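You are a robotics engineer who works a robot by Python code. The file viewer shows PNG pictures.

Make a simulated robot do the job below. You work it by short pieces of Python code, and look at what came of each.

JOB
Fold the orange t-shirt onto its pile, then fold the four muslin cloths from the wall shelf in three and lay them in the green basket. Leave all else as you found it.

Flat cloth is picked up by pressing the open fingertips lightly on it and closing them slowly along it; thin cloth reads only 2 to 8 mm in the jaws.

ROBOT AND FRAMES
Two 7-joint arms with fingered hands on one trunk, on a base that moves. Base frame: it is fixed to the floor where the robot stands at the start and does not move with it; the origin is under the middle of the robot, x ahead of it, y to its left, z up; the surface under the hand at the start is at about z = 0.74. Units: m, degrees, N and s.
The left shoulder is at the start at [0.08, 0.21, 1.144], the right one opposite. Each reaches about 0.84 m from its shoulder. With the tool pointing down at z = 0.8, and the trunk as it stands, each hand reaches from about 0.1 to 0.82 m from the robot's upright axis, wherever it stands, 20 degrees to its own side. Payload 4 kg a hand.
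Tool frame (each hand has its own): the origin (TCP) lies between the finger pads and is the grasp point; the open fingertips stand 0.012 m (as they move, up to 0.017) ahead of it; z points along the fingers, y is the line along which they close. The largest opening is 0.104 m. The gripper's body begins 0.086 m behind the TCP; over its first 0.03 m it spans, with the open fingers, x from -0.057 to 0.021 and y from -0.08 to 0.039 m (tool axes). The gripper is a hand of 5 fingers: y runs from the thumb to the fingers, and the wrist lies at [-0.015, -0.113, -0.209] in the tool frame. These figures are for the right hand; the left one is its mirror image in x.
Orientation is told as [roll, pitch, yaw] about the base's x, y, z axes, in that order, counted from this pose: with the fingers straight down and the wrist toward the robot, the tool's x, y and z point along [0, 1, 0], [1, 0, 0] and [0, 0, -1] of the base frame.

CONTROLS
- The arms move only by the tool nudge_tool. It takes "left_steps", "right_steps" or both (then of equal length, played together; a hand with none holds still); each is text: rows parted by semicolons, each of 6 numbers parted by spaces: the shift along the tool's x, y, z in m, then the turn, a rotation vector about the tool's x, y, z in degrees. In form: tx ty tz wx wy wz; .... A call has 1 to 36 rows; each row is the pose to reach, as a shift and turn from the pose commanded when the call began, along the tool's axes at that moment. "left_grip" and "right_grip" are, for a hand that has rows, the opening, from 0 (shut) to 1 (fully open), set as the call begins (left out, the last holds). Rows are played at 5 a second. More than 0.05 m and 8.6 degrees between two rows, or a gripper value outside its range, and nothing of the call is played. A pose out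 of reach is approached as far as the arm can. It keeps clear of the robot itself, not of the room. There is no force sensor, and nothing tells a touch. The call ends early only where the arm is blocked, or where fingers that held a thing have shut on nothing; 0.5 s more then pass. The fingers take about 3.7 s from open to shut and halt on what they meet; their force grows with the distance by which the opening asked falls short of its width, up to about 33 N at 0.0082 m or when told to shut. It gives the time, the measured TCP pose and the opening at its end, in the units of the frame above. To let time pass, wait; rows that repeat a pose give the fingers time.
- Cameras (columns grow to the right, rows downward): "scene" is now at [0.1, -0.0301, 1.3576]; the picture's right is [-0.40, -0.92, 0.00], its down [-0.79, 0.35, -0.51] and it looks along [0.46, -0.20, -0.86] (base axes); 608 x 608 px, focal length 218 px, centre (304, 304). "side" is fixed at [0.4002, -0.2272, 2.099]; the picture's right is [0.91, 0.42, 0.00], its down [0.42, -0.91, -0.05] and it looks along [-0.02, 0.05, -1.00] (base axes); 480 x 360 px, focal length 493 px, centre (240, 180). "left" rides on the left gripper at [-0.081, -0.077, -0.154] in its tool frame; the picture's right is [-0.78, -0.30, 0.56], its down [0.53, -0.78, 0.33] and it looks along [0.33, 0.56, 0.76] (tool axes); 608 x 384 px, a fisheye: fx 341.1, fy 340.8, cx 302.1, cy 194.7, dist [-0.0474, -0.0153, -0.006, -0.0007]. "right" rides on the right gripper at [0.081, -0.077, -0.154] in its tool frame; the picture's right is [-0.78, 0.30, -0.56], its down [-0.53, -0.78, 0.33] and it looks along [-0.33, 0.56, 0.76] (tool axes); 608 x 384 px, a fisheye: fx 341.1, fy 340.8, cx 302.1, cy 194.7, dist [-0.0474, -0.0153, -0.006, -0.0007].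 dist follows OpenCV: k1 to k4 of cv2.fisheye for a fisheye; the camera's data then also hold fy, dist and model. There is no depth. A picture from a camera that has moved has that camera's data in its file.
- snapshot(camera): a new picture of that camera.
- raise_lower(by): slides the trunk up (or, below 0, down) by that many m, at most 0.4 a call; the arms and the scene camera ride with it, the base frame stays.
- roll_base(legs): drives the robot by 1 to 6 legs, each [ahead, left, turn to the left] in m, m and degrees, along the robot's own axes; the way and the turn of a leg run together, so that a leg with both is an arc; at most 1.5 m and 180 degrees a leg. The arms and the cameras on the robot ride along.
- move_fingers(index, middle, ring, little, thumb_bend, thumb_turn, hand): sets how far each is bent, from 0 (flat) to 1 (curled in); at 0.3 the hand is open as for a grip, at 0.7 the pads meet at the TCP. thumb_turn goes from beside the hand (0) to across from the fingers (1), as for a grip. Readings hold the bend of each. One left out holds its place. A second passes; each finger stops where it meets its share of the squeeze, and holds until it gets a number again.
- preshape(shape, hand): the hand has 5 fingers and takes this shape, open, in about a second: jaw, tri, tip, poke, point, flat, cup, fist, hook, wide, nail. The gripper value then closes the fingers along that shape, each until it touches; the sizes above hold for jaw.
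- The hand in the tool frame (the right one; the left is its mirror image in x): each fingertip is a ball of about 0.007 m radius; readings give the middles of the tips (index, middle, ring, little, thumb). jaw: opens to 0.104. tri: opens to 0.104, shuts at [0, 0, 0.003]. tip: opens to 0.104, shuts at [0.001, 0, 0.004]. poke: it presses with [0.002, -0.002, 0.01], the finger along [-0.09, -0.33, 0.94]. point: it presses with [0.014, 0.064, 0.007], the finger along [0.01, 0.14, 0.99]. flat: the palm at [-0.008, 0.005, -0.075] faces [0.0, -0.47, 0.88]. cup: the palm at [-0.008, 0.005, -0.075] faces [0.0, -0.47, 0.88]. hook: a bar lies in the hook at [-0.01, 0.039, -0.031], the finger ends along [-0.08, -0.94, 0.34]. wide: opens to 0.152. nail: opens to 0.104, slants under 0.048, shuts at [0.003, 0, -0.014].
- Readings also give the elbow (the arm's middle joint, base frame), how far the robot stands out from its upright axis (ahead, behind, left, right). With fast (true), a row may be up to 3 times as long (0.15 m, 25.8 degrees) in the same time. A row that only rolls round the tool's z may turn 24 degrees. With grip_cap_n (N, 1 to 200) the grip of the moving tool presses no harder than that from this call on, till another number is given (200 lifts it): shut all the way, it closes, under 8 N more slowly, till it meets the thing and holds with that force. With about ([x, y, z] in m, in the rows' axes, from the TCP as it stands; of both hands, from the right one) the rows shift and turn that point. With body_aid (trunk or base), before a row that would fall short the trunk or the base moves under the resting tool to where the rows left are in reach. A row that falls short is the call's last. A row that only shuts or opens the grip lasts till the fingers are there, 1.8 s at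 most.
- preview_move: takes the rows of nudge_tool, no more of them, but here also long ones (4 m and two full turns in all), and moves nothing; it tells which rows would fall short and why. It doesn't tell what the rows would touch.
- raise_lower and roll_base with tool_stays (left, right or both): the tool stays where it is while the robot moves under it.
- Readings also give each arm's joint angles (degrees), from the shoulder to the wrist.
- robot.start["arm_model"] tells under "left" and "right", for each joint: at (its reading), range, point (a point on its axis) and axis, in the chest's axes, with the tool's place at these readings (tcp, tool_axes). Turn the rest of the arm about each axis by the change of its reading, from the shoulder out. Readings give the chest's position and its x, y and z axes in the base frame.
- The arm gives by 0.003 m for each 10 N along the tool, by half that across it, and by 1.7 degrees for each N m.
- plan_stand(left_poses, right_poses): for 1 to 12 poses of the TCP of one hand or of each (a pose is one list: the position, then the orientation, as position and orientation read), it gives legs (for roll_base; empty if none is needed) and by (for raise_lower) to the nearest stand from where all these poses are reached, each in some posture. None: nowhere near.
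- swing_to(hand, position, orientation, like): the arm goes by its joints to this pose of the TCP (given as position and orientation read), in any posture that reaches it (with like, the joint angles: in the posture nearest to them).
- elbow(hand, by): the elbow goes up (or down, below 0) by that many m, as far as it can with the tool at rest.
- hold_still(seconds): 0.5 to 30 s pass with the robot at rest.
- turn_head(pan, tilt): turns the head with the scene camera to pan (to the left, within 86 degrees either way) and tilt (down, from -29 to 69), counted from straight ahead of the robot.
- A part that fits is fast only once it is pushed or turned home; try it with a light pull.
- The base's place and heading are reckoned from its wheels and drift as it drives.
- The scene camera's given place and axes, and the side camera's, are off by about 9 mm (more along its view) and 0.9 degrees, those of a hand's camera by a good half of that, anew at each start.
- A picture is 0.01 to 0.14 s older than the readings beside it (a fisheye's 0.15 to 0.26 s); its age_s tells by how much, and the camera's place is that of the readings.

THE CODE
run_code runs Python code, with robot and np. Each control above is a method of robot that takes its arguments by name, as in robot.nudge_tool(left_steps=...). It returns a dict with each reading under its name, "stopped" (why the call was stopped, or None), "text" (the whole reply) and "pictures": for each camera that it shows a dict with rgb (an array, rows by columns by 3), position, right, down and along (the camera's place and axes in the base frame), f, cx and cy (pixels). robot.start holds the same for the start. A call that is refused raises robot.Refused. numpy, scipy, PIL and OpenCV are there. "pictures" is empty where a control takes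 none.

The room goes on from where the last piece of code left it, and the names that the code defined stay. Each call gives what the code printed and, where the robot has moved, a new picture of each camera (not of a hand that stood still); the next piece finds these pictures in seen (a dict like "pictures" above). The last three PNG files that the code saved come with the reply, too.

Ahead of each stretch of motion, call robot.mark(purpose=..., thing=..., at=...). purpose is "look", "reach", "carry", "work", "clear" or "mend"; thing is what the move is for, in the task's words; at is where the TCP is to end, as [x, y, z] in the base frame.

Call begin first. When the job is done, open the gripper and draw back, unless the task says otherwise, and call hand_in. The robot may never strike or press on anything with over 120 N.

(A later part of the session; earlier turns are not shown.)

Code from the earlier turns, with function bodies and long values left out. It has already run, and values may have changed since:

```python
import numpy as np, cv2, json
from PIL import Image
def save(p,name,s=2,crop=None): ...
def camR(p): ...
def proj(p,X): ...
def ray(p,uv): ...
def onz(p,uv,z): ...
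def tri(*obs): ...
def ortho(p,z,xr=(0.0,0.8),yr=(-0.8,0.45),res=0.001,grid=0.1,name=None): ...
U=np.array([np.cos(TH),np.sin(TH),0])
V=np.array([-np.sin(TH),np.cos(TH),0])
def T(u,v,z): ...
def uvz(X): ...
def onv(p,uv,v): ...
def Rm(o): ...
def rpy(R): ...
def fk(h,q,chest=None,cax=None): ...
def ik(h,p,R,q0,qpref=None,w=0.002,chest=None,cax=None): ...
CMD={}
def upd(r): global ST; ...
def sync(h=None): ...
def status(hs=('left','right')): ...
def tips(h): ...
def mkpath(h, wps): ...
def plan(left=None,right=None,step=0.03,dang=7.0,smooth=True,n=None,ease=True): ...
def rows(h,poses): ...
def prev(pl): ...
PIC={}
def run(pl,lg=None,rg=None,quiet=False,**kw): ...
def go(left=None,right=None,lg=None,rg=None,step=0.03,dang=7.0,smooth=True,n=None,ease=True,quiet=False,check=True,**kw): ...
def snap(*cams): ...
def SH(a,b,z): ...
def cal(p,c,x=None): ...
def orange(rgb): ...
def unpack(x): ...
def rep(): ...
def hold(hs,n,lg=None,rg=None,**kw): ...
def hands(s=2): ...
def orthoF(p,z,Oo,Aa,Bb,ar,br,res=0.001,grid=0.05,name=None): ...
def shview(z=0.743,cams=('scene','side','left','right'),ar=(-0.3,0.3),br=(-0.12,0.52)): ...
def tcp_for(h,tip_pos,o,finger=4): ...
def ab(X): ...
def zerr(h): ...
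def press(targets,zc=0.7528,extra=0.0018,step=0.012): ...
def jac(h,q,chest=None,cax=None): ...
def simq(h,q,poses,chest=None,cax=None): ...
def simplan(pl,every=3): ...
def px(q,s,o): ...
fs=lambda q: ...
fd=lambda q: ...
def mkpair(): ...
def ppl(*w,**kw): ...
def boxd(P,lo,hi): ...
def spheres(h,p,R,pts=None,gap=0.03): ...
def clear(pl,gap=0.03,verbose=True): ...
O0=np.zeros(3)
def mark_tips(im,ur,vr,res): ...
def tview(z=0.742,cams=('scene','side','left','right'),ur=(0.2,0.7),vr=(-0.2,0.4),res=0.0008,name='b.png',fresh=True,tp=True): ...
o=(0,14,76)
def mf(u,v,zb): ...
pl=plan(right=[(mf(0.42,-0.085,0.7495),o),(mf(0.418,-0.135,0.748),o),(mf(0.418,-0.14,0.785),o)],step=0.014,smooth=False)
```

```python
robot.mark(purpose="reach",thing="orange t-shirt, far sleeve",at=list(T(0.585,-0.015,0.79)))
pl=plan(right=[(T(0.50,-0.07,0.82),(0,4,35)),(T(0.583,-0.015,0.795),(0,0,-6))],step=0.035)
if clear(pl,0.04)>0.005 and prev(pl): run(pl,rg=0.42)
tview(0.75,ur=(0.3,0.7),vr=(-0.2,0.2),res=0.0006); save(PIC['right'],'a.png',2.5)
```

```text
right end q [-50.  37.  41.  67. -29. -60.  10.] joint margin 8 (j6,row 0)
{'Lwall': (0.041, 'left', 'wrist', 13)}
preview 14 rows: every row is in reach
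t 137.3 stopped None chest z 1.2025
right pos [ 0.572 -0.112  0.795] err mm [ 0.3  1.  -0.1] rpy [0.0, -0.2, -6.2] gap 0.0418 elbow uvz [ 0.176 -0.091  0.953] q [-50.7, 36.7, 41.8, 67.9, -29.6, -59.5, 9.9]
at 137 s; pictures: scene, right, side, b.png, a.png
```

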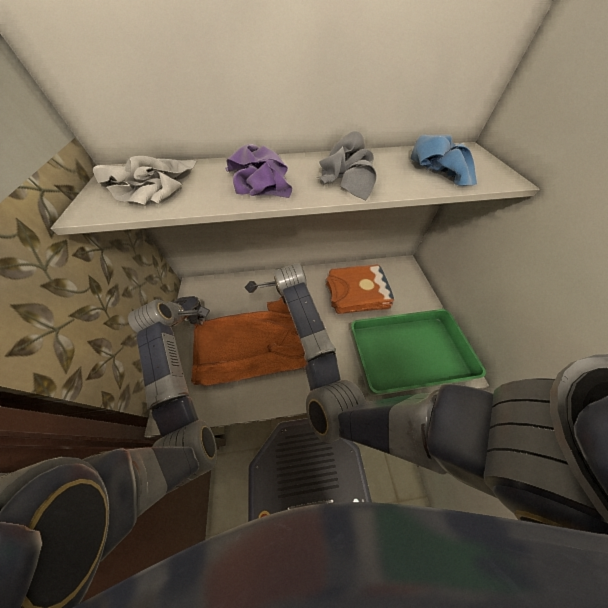

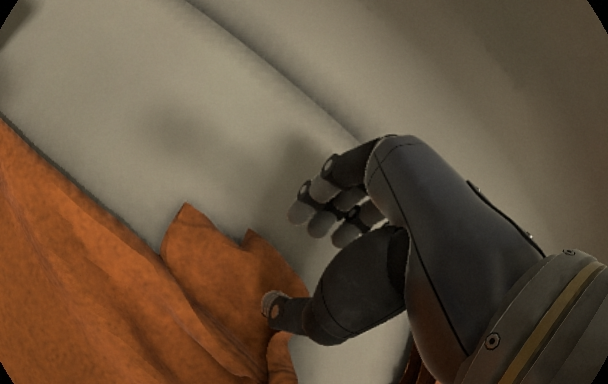

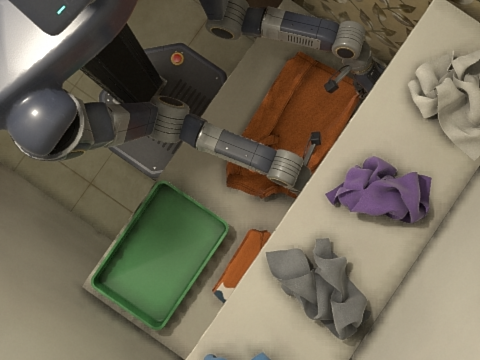

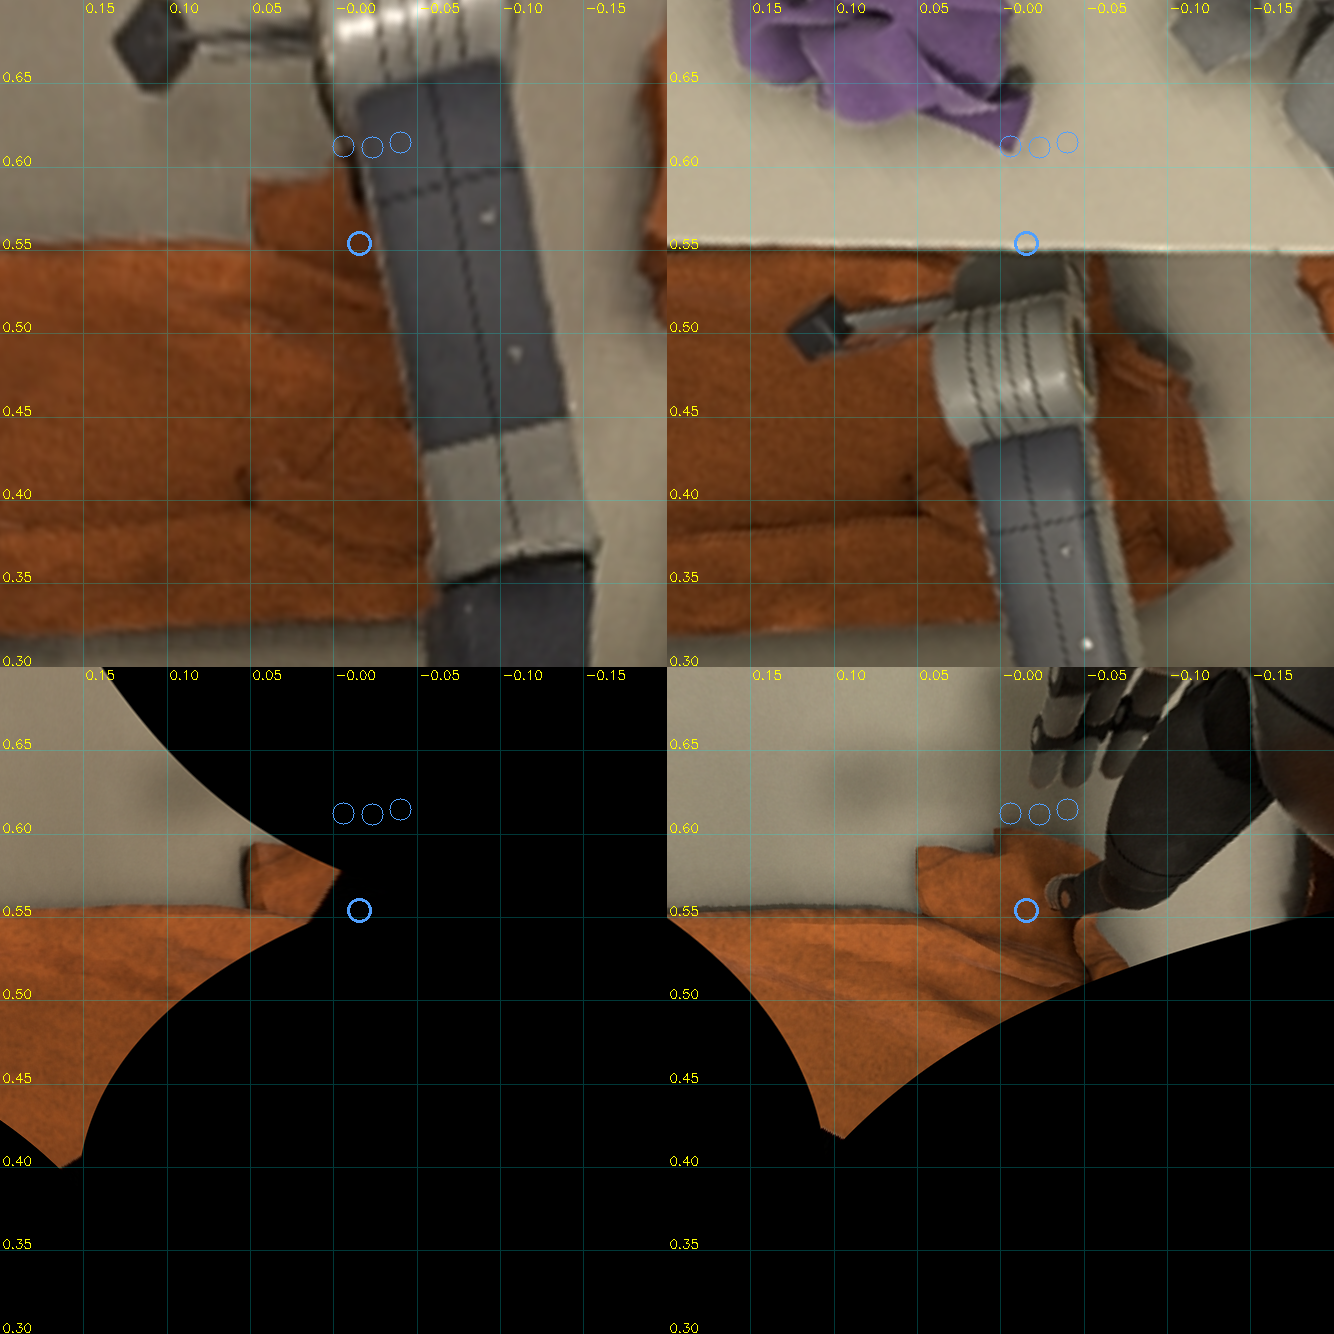

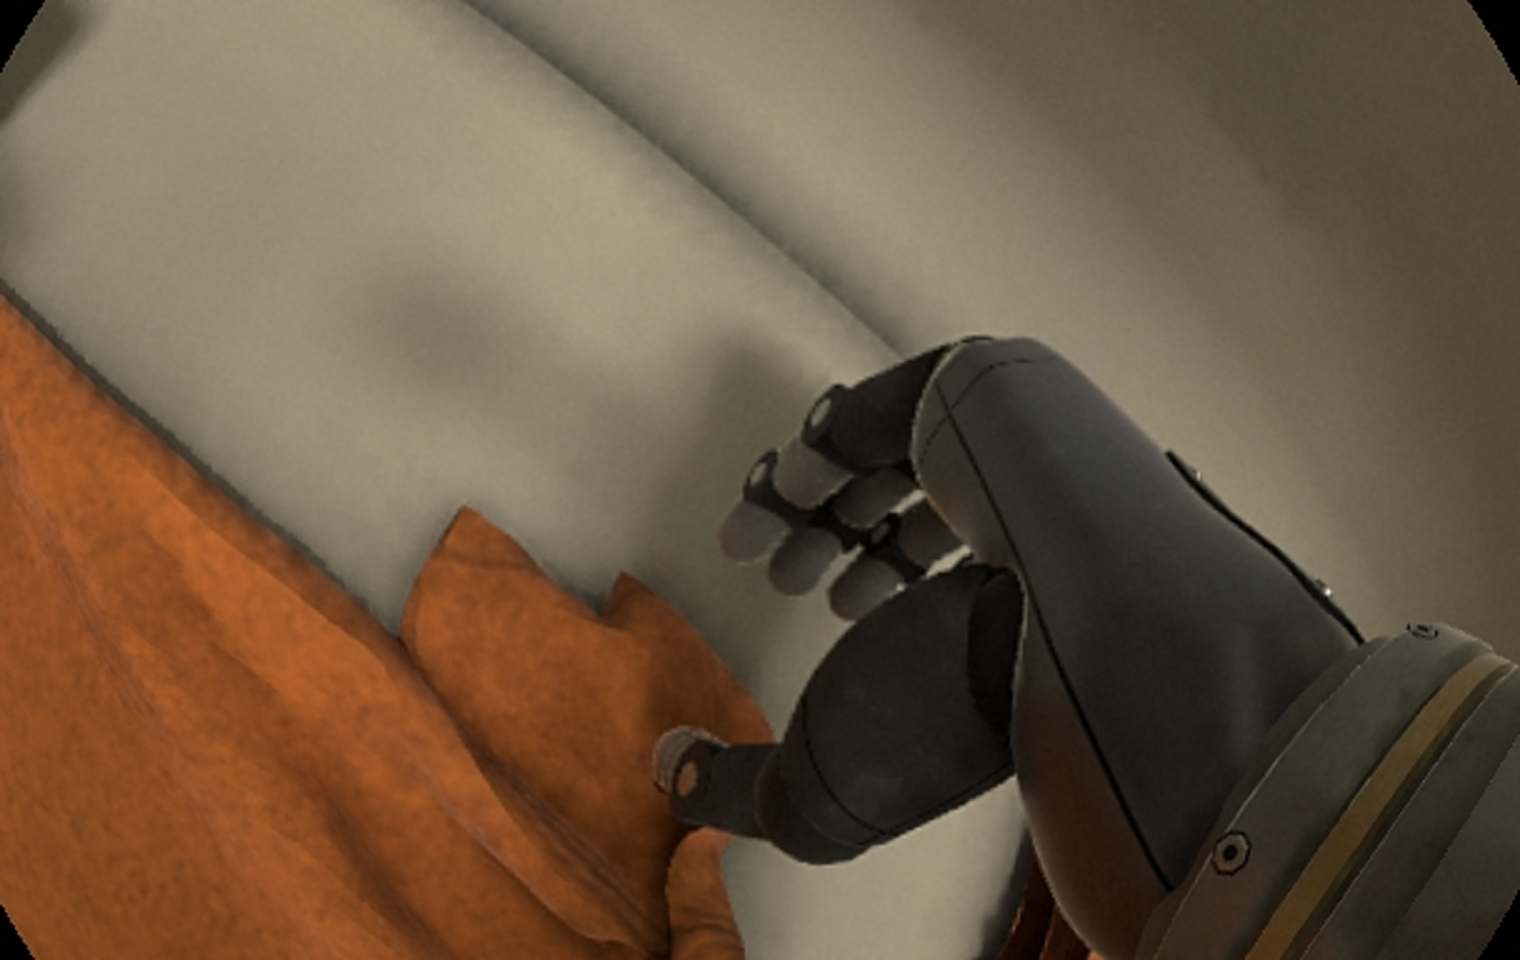

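```python
robot.mark(purpose="work",thing="orange t-shirt, fold the far side in again",at=list(T(0.42,-0.02,0.775)))
press({'right':T(0.578,-0.02,0)},zc=0.753); hold(('right',),1,None,0); rep()
go(left=[(T(0.54,0.28,0.768),None),(T(0.525,0.28,0.785),None)],right=[(T(0.60,-0.022,0.78),None),(T(0.585,-0.022,0.815),None)],step=0.016)
tview(0.747,ur=(0.25,0.7),vr=(-0.2,0.35),res=0.0007); save(PIC['right'],'a.png',2.5)
```

```text
left cmd z 0.7620 z 0.7621 rpy [-0.1, 0.1, -10.3] tipz tool [  4.2   4.1  -0.5 -11.6   2. ] tip y [  0.8  -1.4  -1.6   1.8 -11.1] bottom [0.7509, 0.751, 0.7556, 0.7666, 0.7531] gap 0.0
   right cmd z 0.7513 z 0.7521 rpy [0.1, 0.0, -6.1] tipz tool [  2.3   3.    0.4 -12.1   1.4] tip y [ -0.1  -2.   -1.1   2.4 -13.9] bottom [0.7428, 0.7421, 0.7447, 0.7571, 0.7437] gap 0.0
preview 6 rows: every row is in reach
t 143.2 stopped None chest z 1.2019
left pos [0.565 0.187 0.785] err mm [ 0.1 -0.8  0. ] rpy [-0.1, 0.1, -10.2] gap 0.0 elbow uvz [0.138 0.201 0.907] q [12.6, 14.8, 6.3, 88.7, 10.8, -68.4, -20.3]
right pos [ 0.573 -0.119  0.815] err mm [-0.2  0.8 -0.3] rpy [0.0, 0.0, -6.1] gap 0.0 elbow uvz [ 0.18  -0.087  0.956] q [-50.5, 37.9, 42.4, 70.8, -29.2, -62.8, 7.2]
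at 144 s; pictures: scene, right, left, side, b.png, a.png
```

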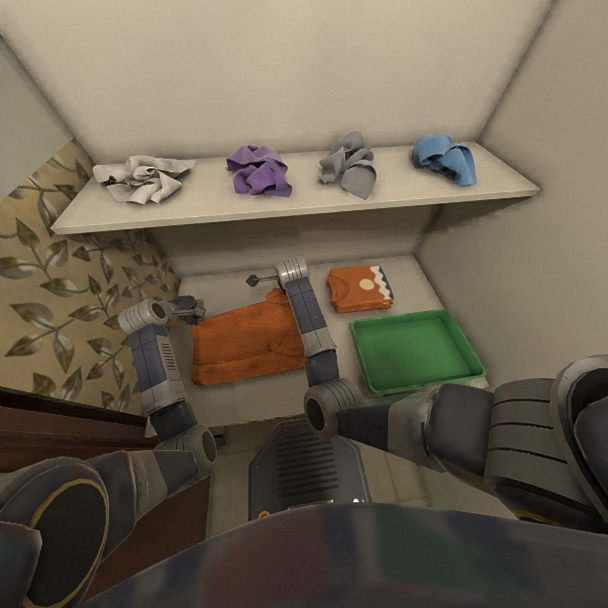

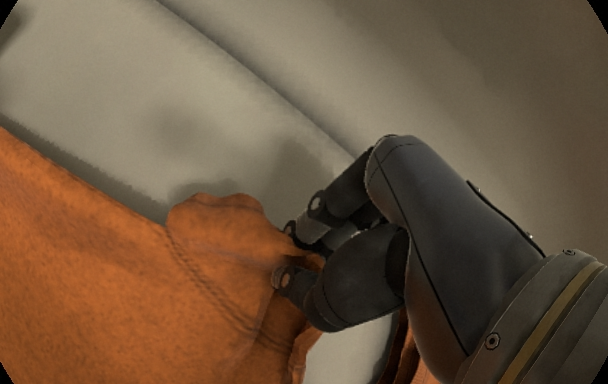

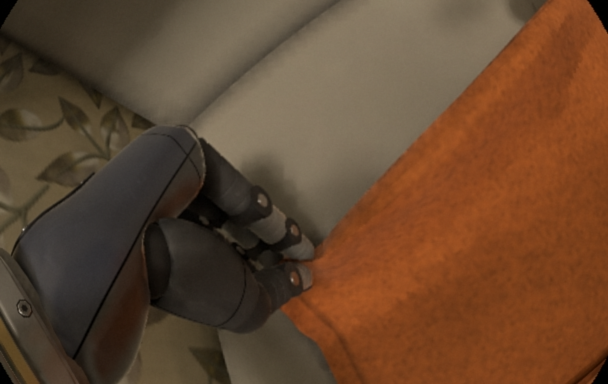

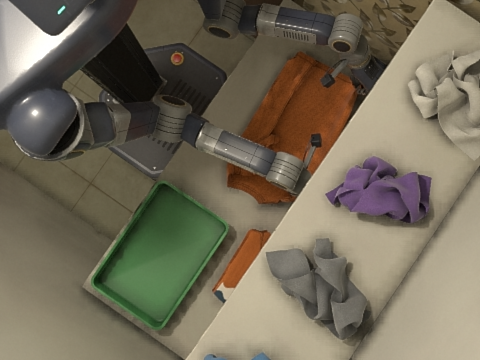

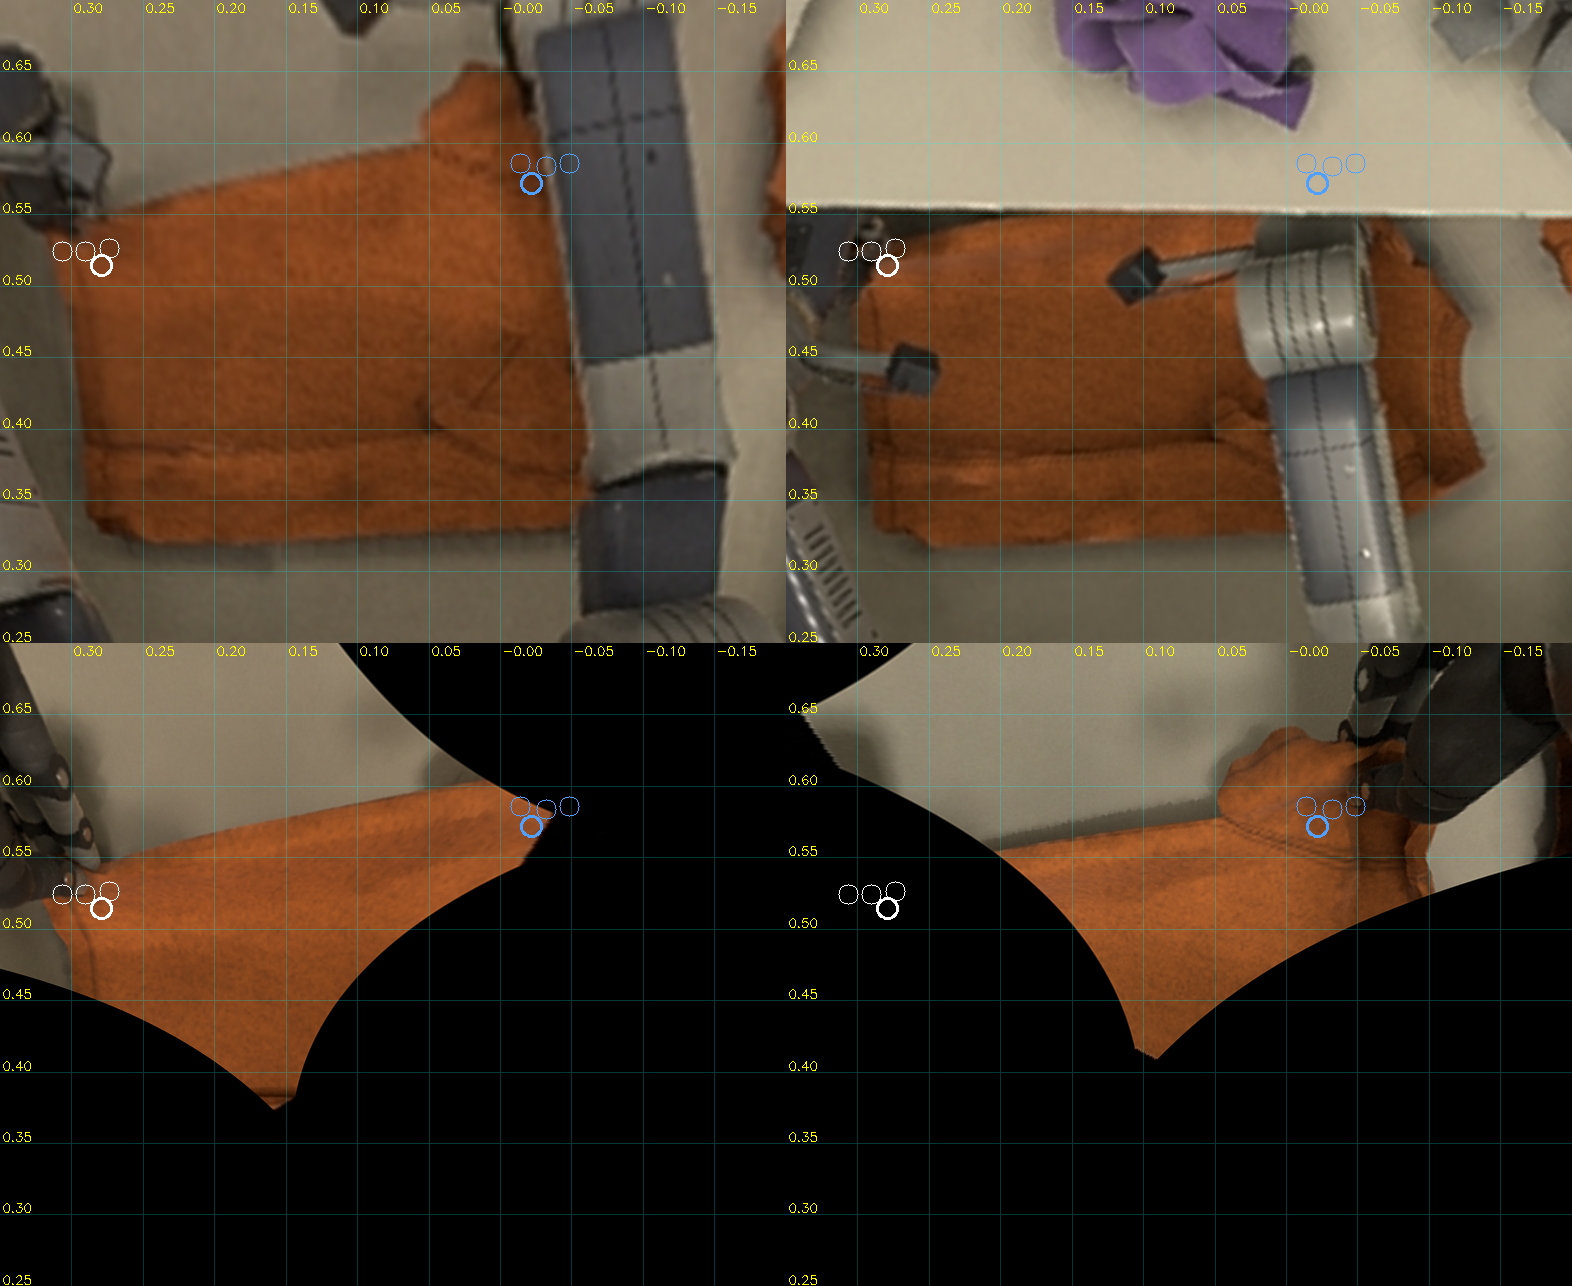

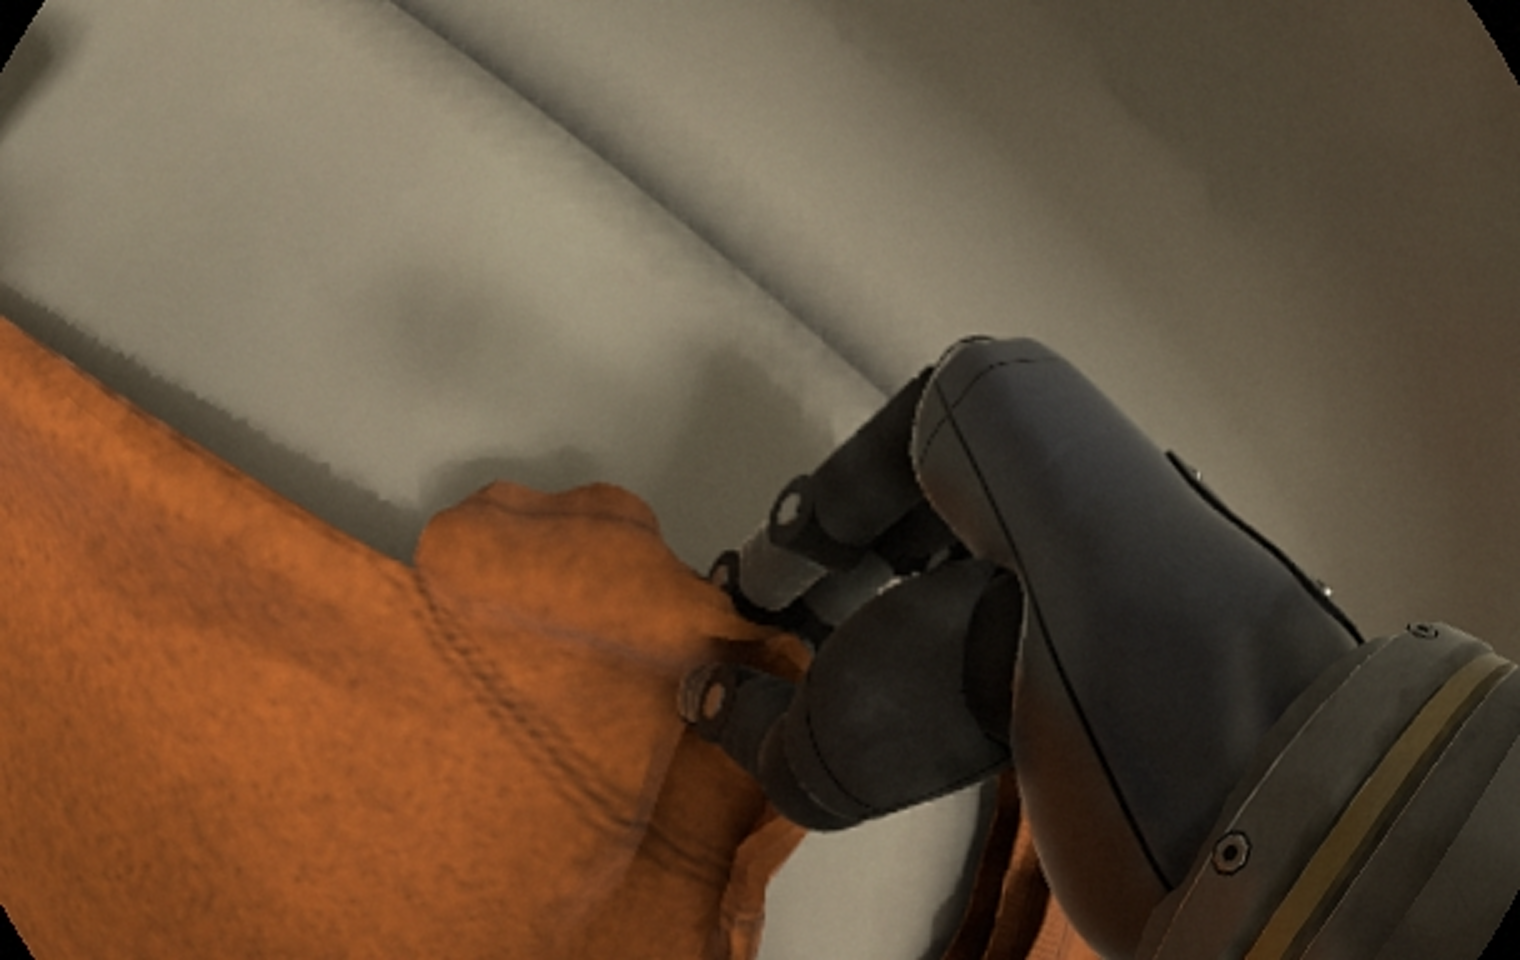

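```python
go(left=[(T(0.497,0.28,0.793),None),(T(0.47,0.278,0.784),None),(T(0.452,0.277,0.765),None)],right=[(T(0.515,-0.022,0.832),None),(T(0.452,-0.024,0.81),None),(T(0.42,-0.025,0.773),None)],step=0.02)
tview(0.747,ur=(0.25,0.7),vr=(-0.2,0.35),res=0.0007); save(PIC['right'],'a.png',2.5)
```

```text
preview 11 rows: every row is in reach
t 146.5 stopped None chest z 1.2019
left pos [0.492 0.196 0.765] err mm [-0.5 -0.5  0.3] rpy [0.0, 0.1, -10.3] gap 0.0 elbow uvz [0.066 0.185 0.902] q [14.2, 0.6, 7.7, 99.8, 14.3, -66.1, -24.0]
right pos [ 0.41  -0.095  0.772] err mm [-0.2  0.3 -0.8] rpy [0.1, -0.1, -6.1] gap 0.0 elbow uvz [ 0.07  -0.216  0.902] q [-76.0, 4.8, 39.4, 97.9, -23.1, -70.1, 33.7]
at 147 s; pictures: scene, right, left, side, b.png, a.png
```

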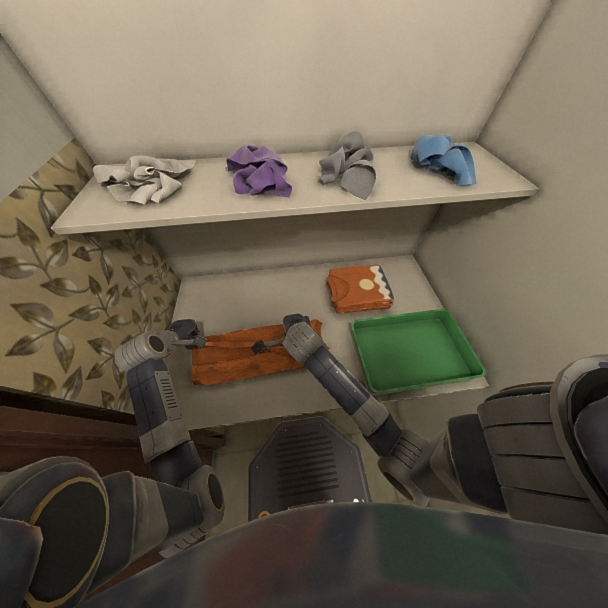

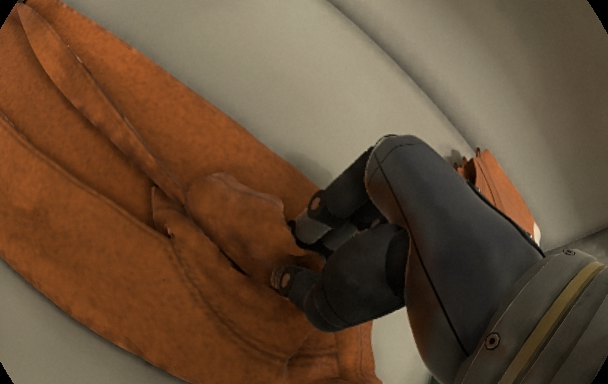

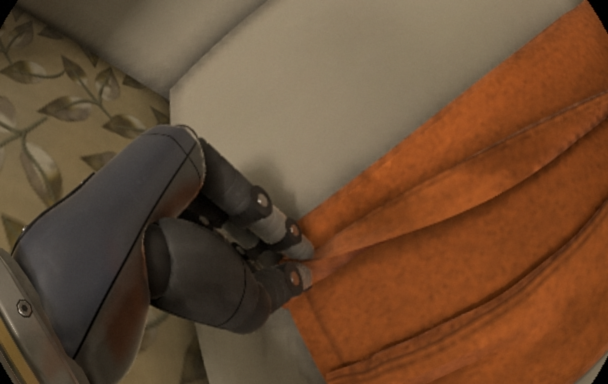

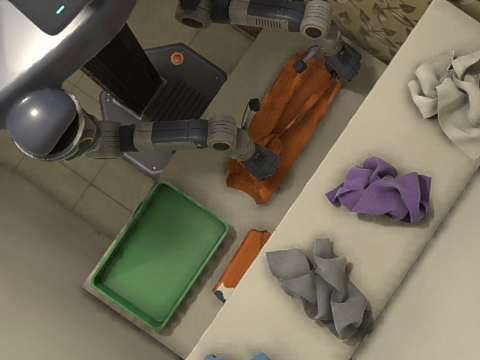

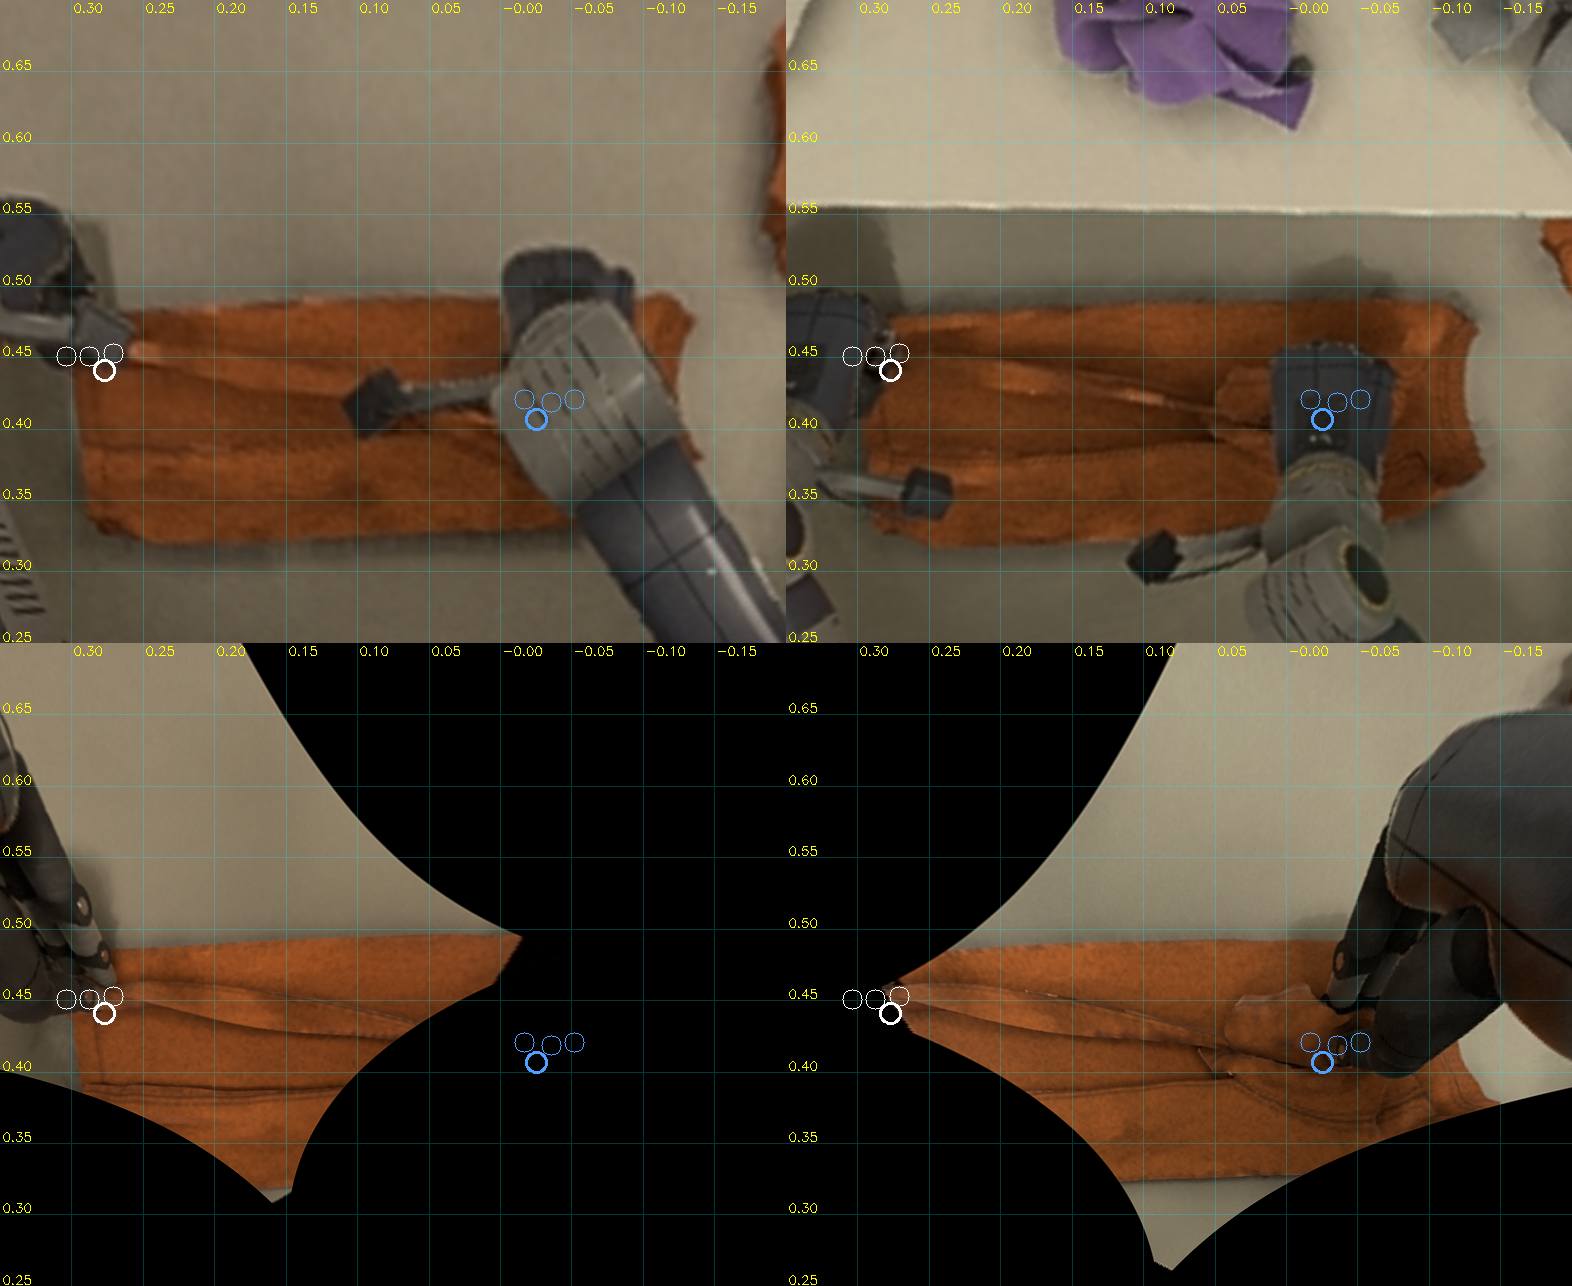

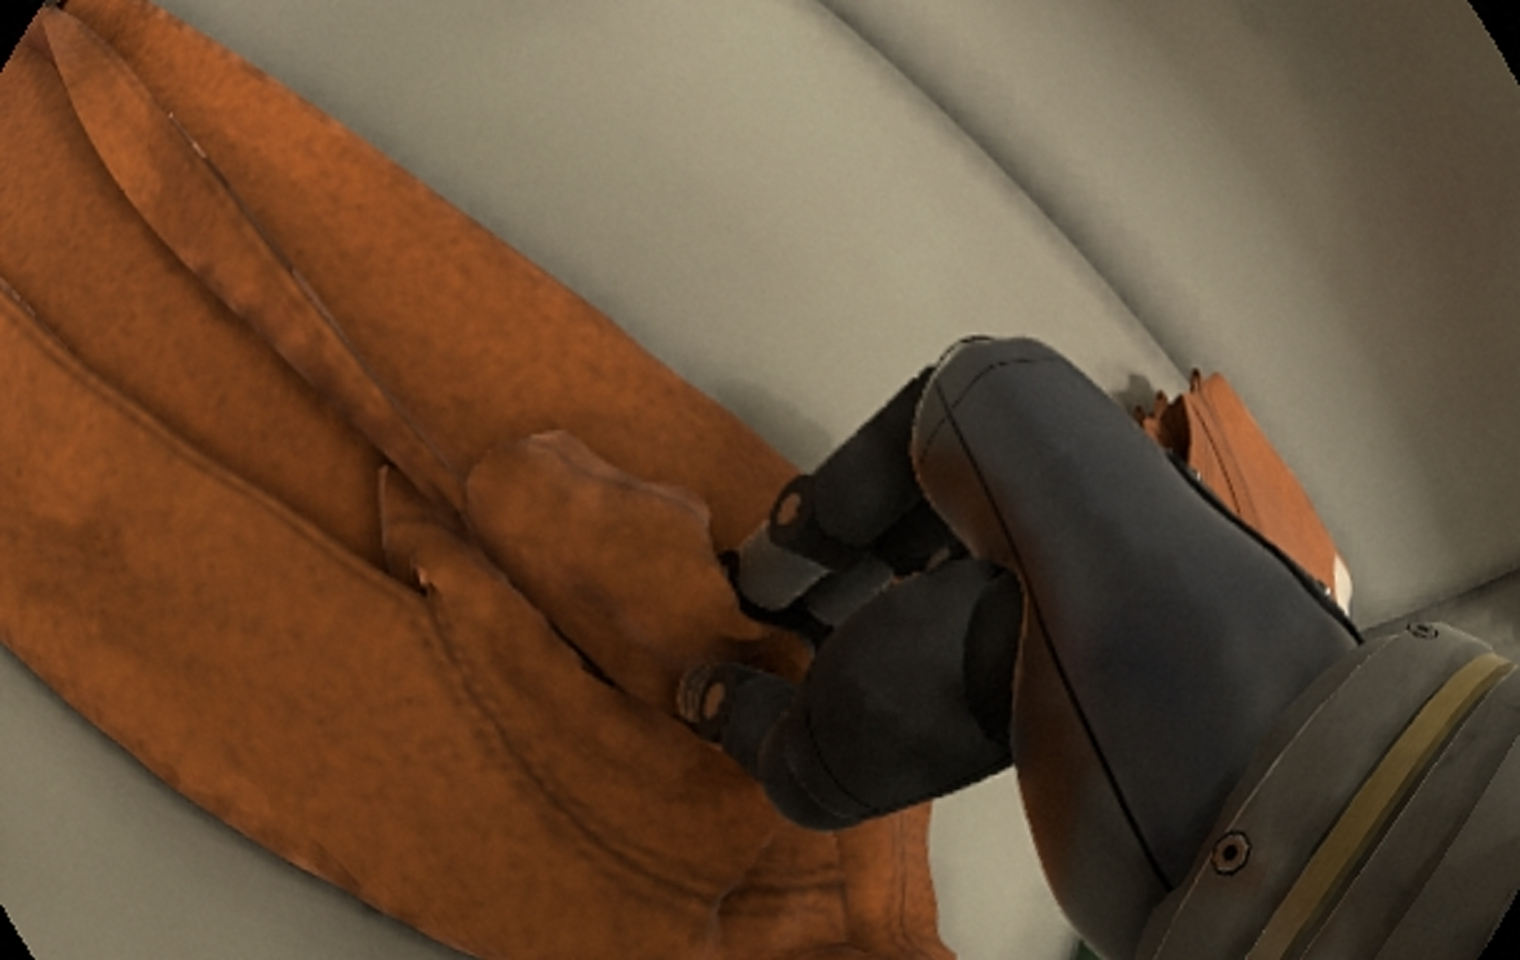

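```python
robot.mark(purpose="reach",thing="orange t-shirt, shoulders",at=list(T(0.36,-0.10,0.79)))
hold(('left','right'),1,0.36,0.40)
go(left=[(T(0.44,0.277,0.805),None)],right=[(T(0.412,-0.025,0.815),None)],step=0.02,check=False,quiet=True)
pl=plan(left=[(T(0.37,0.14,0.825),(0,0,-45)),(T(0.358,-0.098,0.795),(0,0,-80))],right=[(T(0.46,-0.08,0.825),(0,0,35)),(T(0.472,-0.095,0.795),(0,0,72))],step=0.035)
c=clear(pl,0.04); ok=prev(pl)
tview(0.747,ur=(0.25,0.6),vr=(-0.2,0.35),res=0.0007)
```

```text
left end q [-15.   9. -23.  97.  23. -74. -32.] joint margin 27 (j4,row 6)
right end q [ -31.   29.   42.   79.   19. -100.  -86.] joint margin 15 (j6,row 14)
{'Lwall': (0.048, 'left', 'wrist', 0), 'pile': (0.048, 'right', 'thumb', 14), 'self': (0.021, 'hand', 'thumb', 14)}
preview 15 rows: every row is in reach
at 150 s; pictures: scene, right, left, side, b.png
```

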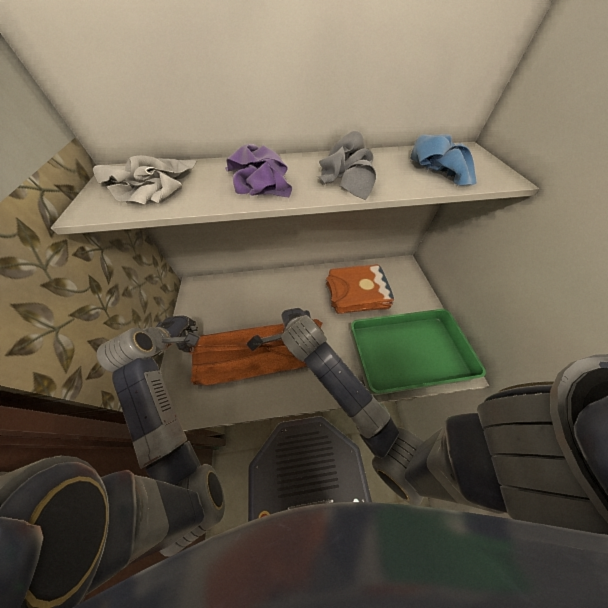

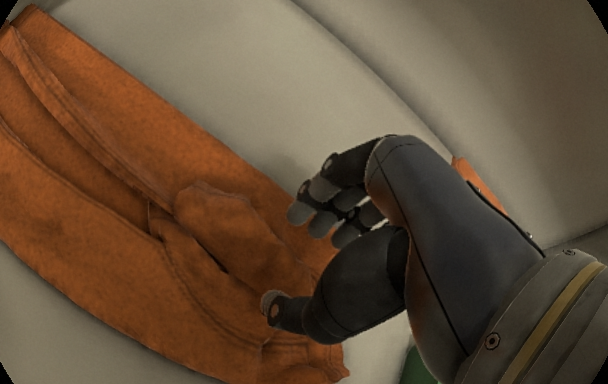

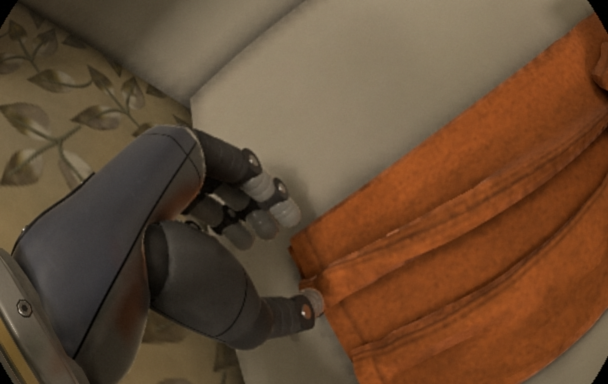

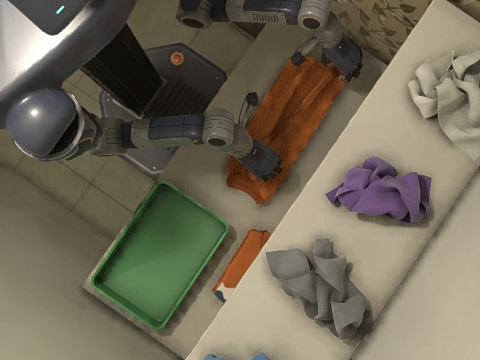

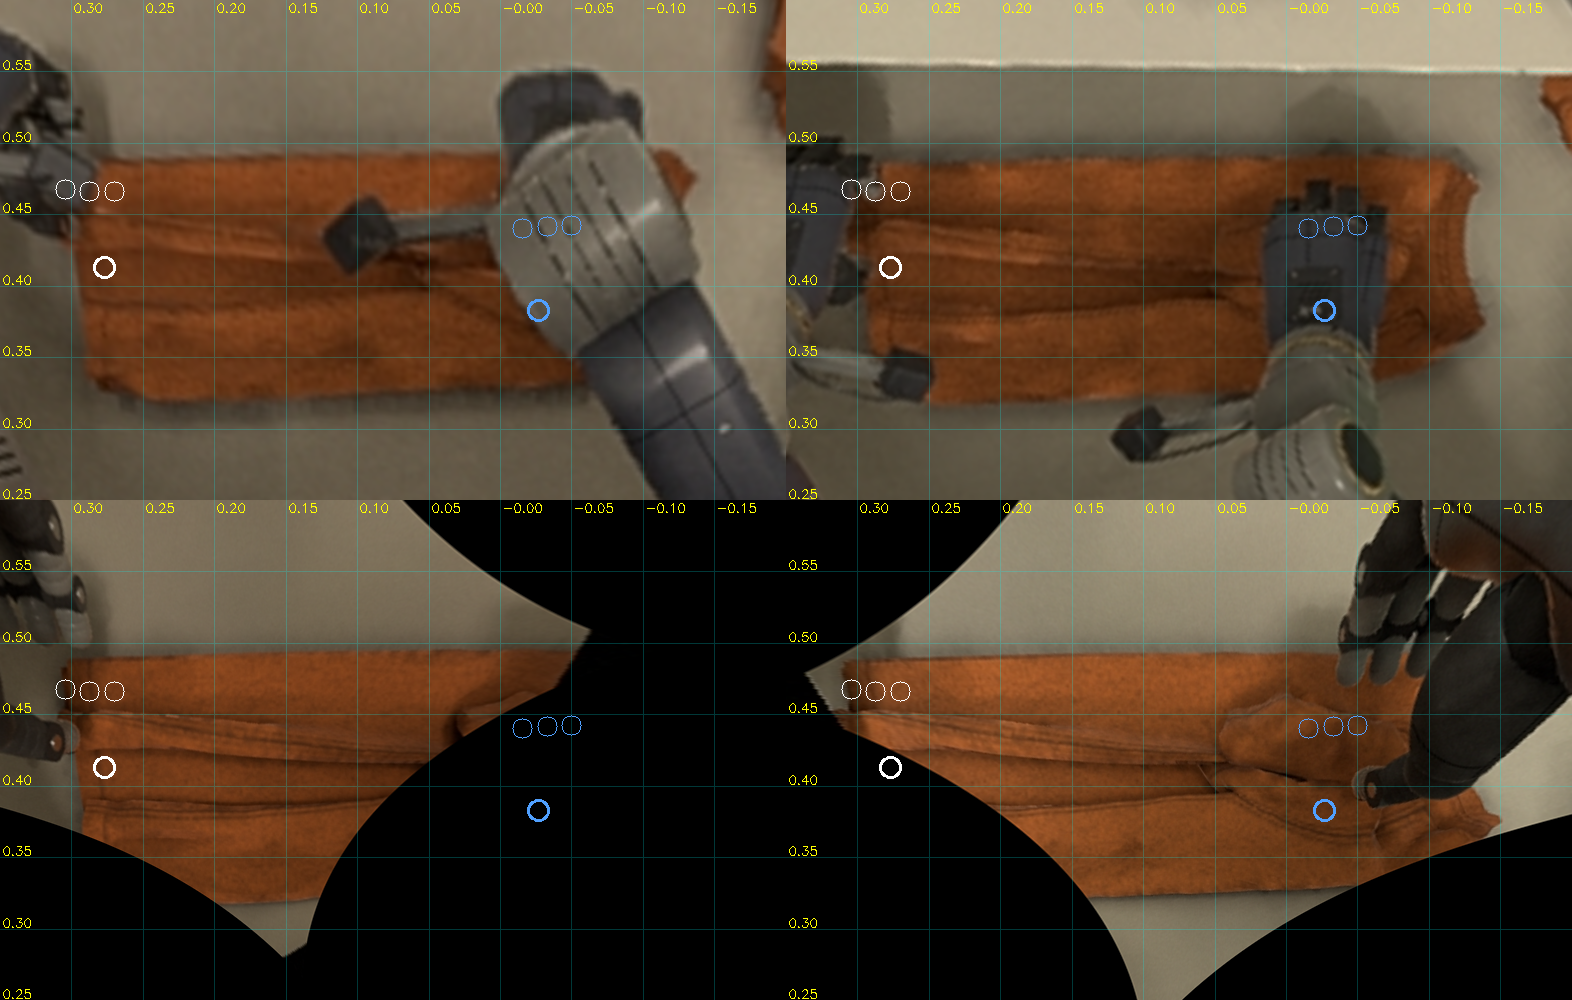

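```python
run(pl,lg=0.44,rg=0.44)
tview(0.748,ur=(0.28,0.56),vr=(-0.2,0.1),res=0.0005,cams=('side','left','right'))
im=np.hstack([orthoF(cal(PIC[c],c),0.749,O0,U,V,(0.28,0.56),(-0.2,0.05),res=0.0005) for c in('side','left','right')]); Image.fromarray(im).save('c.png')
print(uvz(tips('left')),uvz(tips('right')))
```

```text
t 153.8 stopped None chest z 1.2022
left pos [ 0.337 -0.158  0.795] err mm [ 0.7 -1.1  0. ] rpy [0.0, -0.1, -79.6] gap 0.0445 elbow uvz [0.111 0.191 0.903] q [-15.7, 9.0, -21.9, 97.6, 22.5, -73.9, -31.5]
right pos [ 0.45  -0.173  0.795] err mm [ 0.5 -0.2  0.2] rpy [0.0, 0.0, 72.0] gap 0.0454 elbow uvz [ 0.184 -0.149  0.931] q [-31.7, 28.4, 42.1, 79.4, 18.7, -99.8, -85.4]
[[ 0.364 -0.13   0.791]
 [ 0.379 -0.124  0.791]
 [ 0.396 -0.118  0.793]
 [ 0.411 -0.115  0.806]
 [ 0.348 -0.07   0.792]] [[ 0.471 -0.065  0.792]
 [ 0.488 -0.067  0.791]
 [ 0.505 -0.069  0.794]
 [ 0.52  -0.07   0.807]
 [ 0.468 -0.126  0.792]]
at 154 s; pictures: scene, right, left, side, b.png, c.png
```

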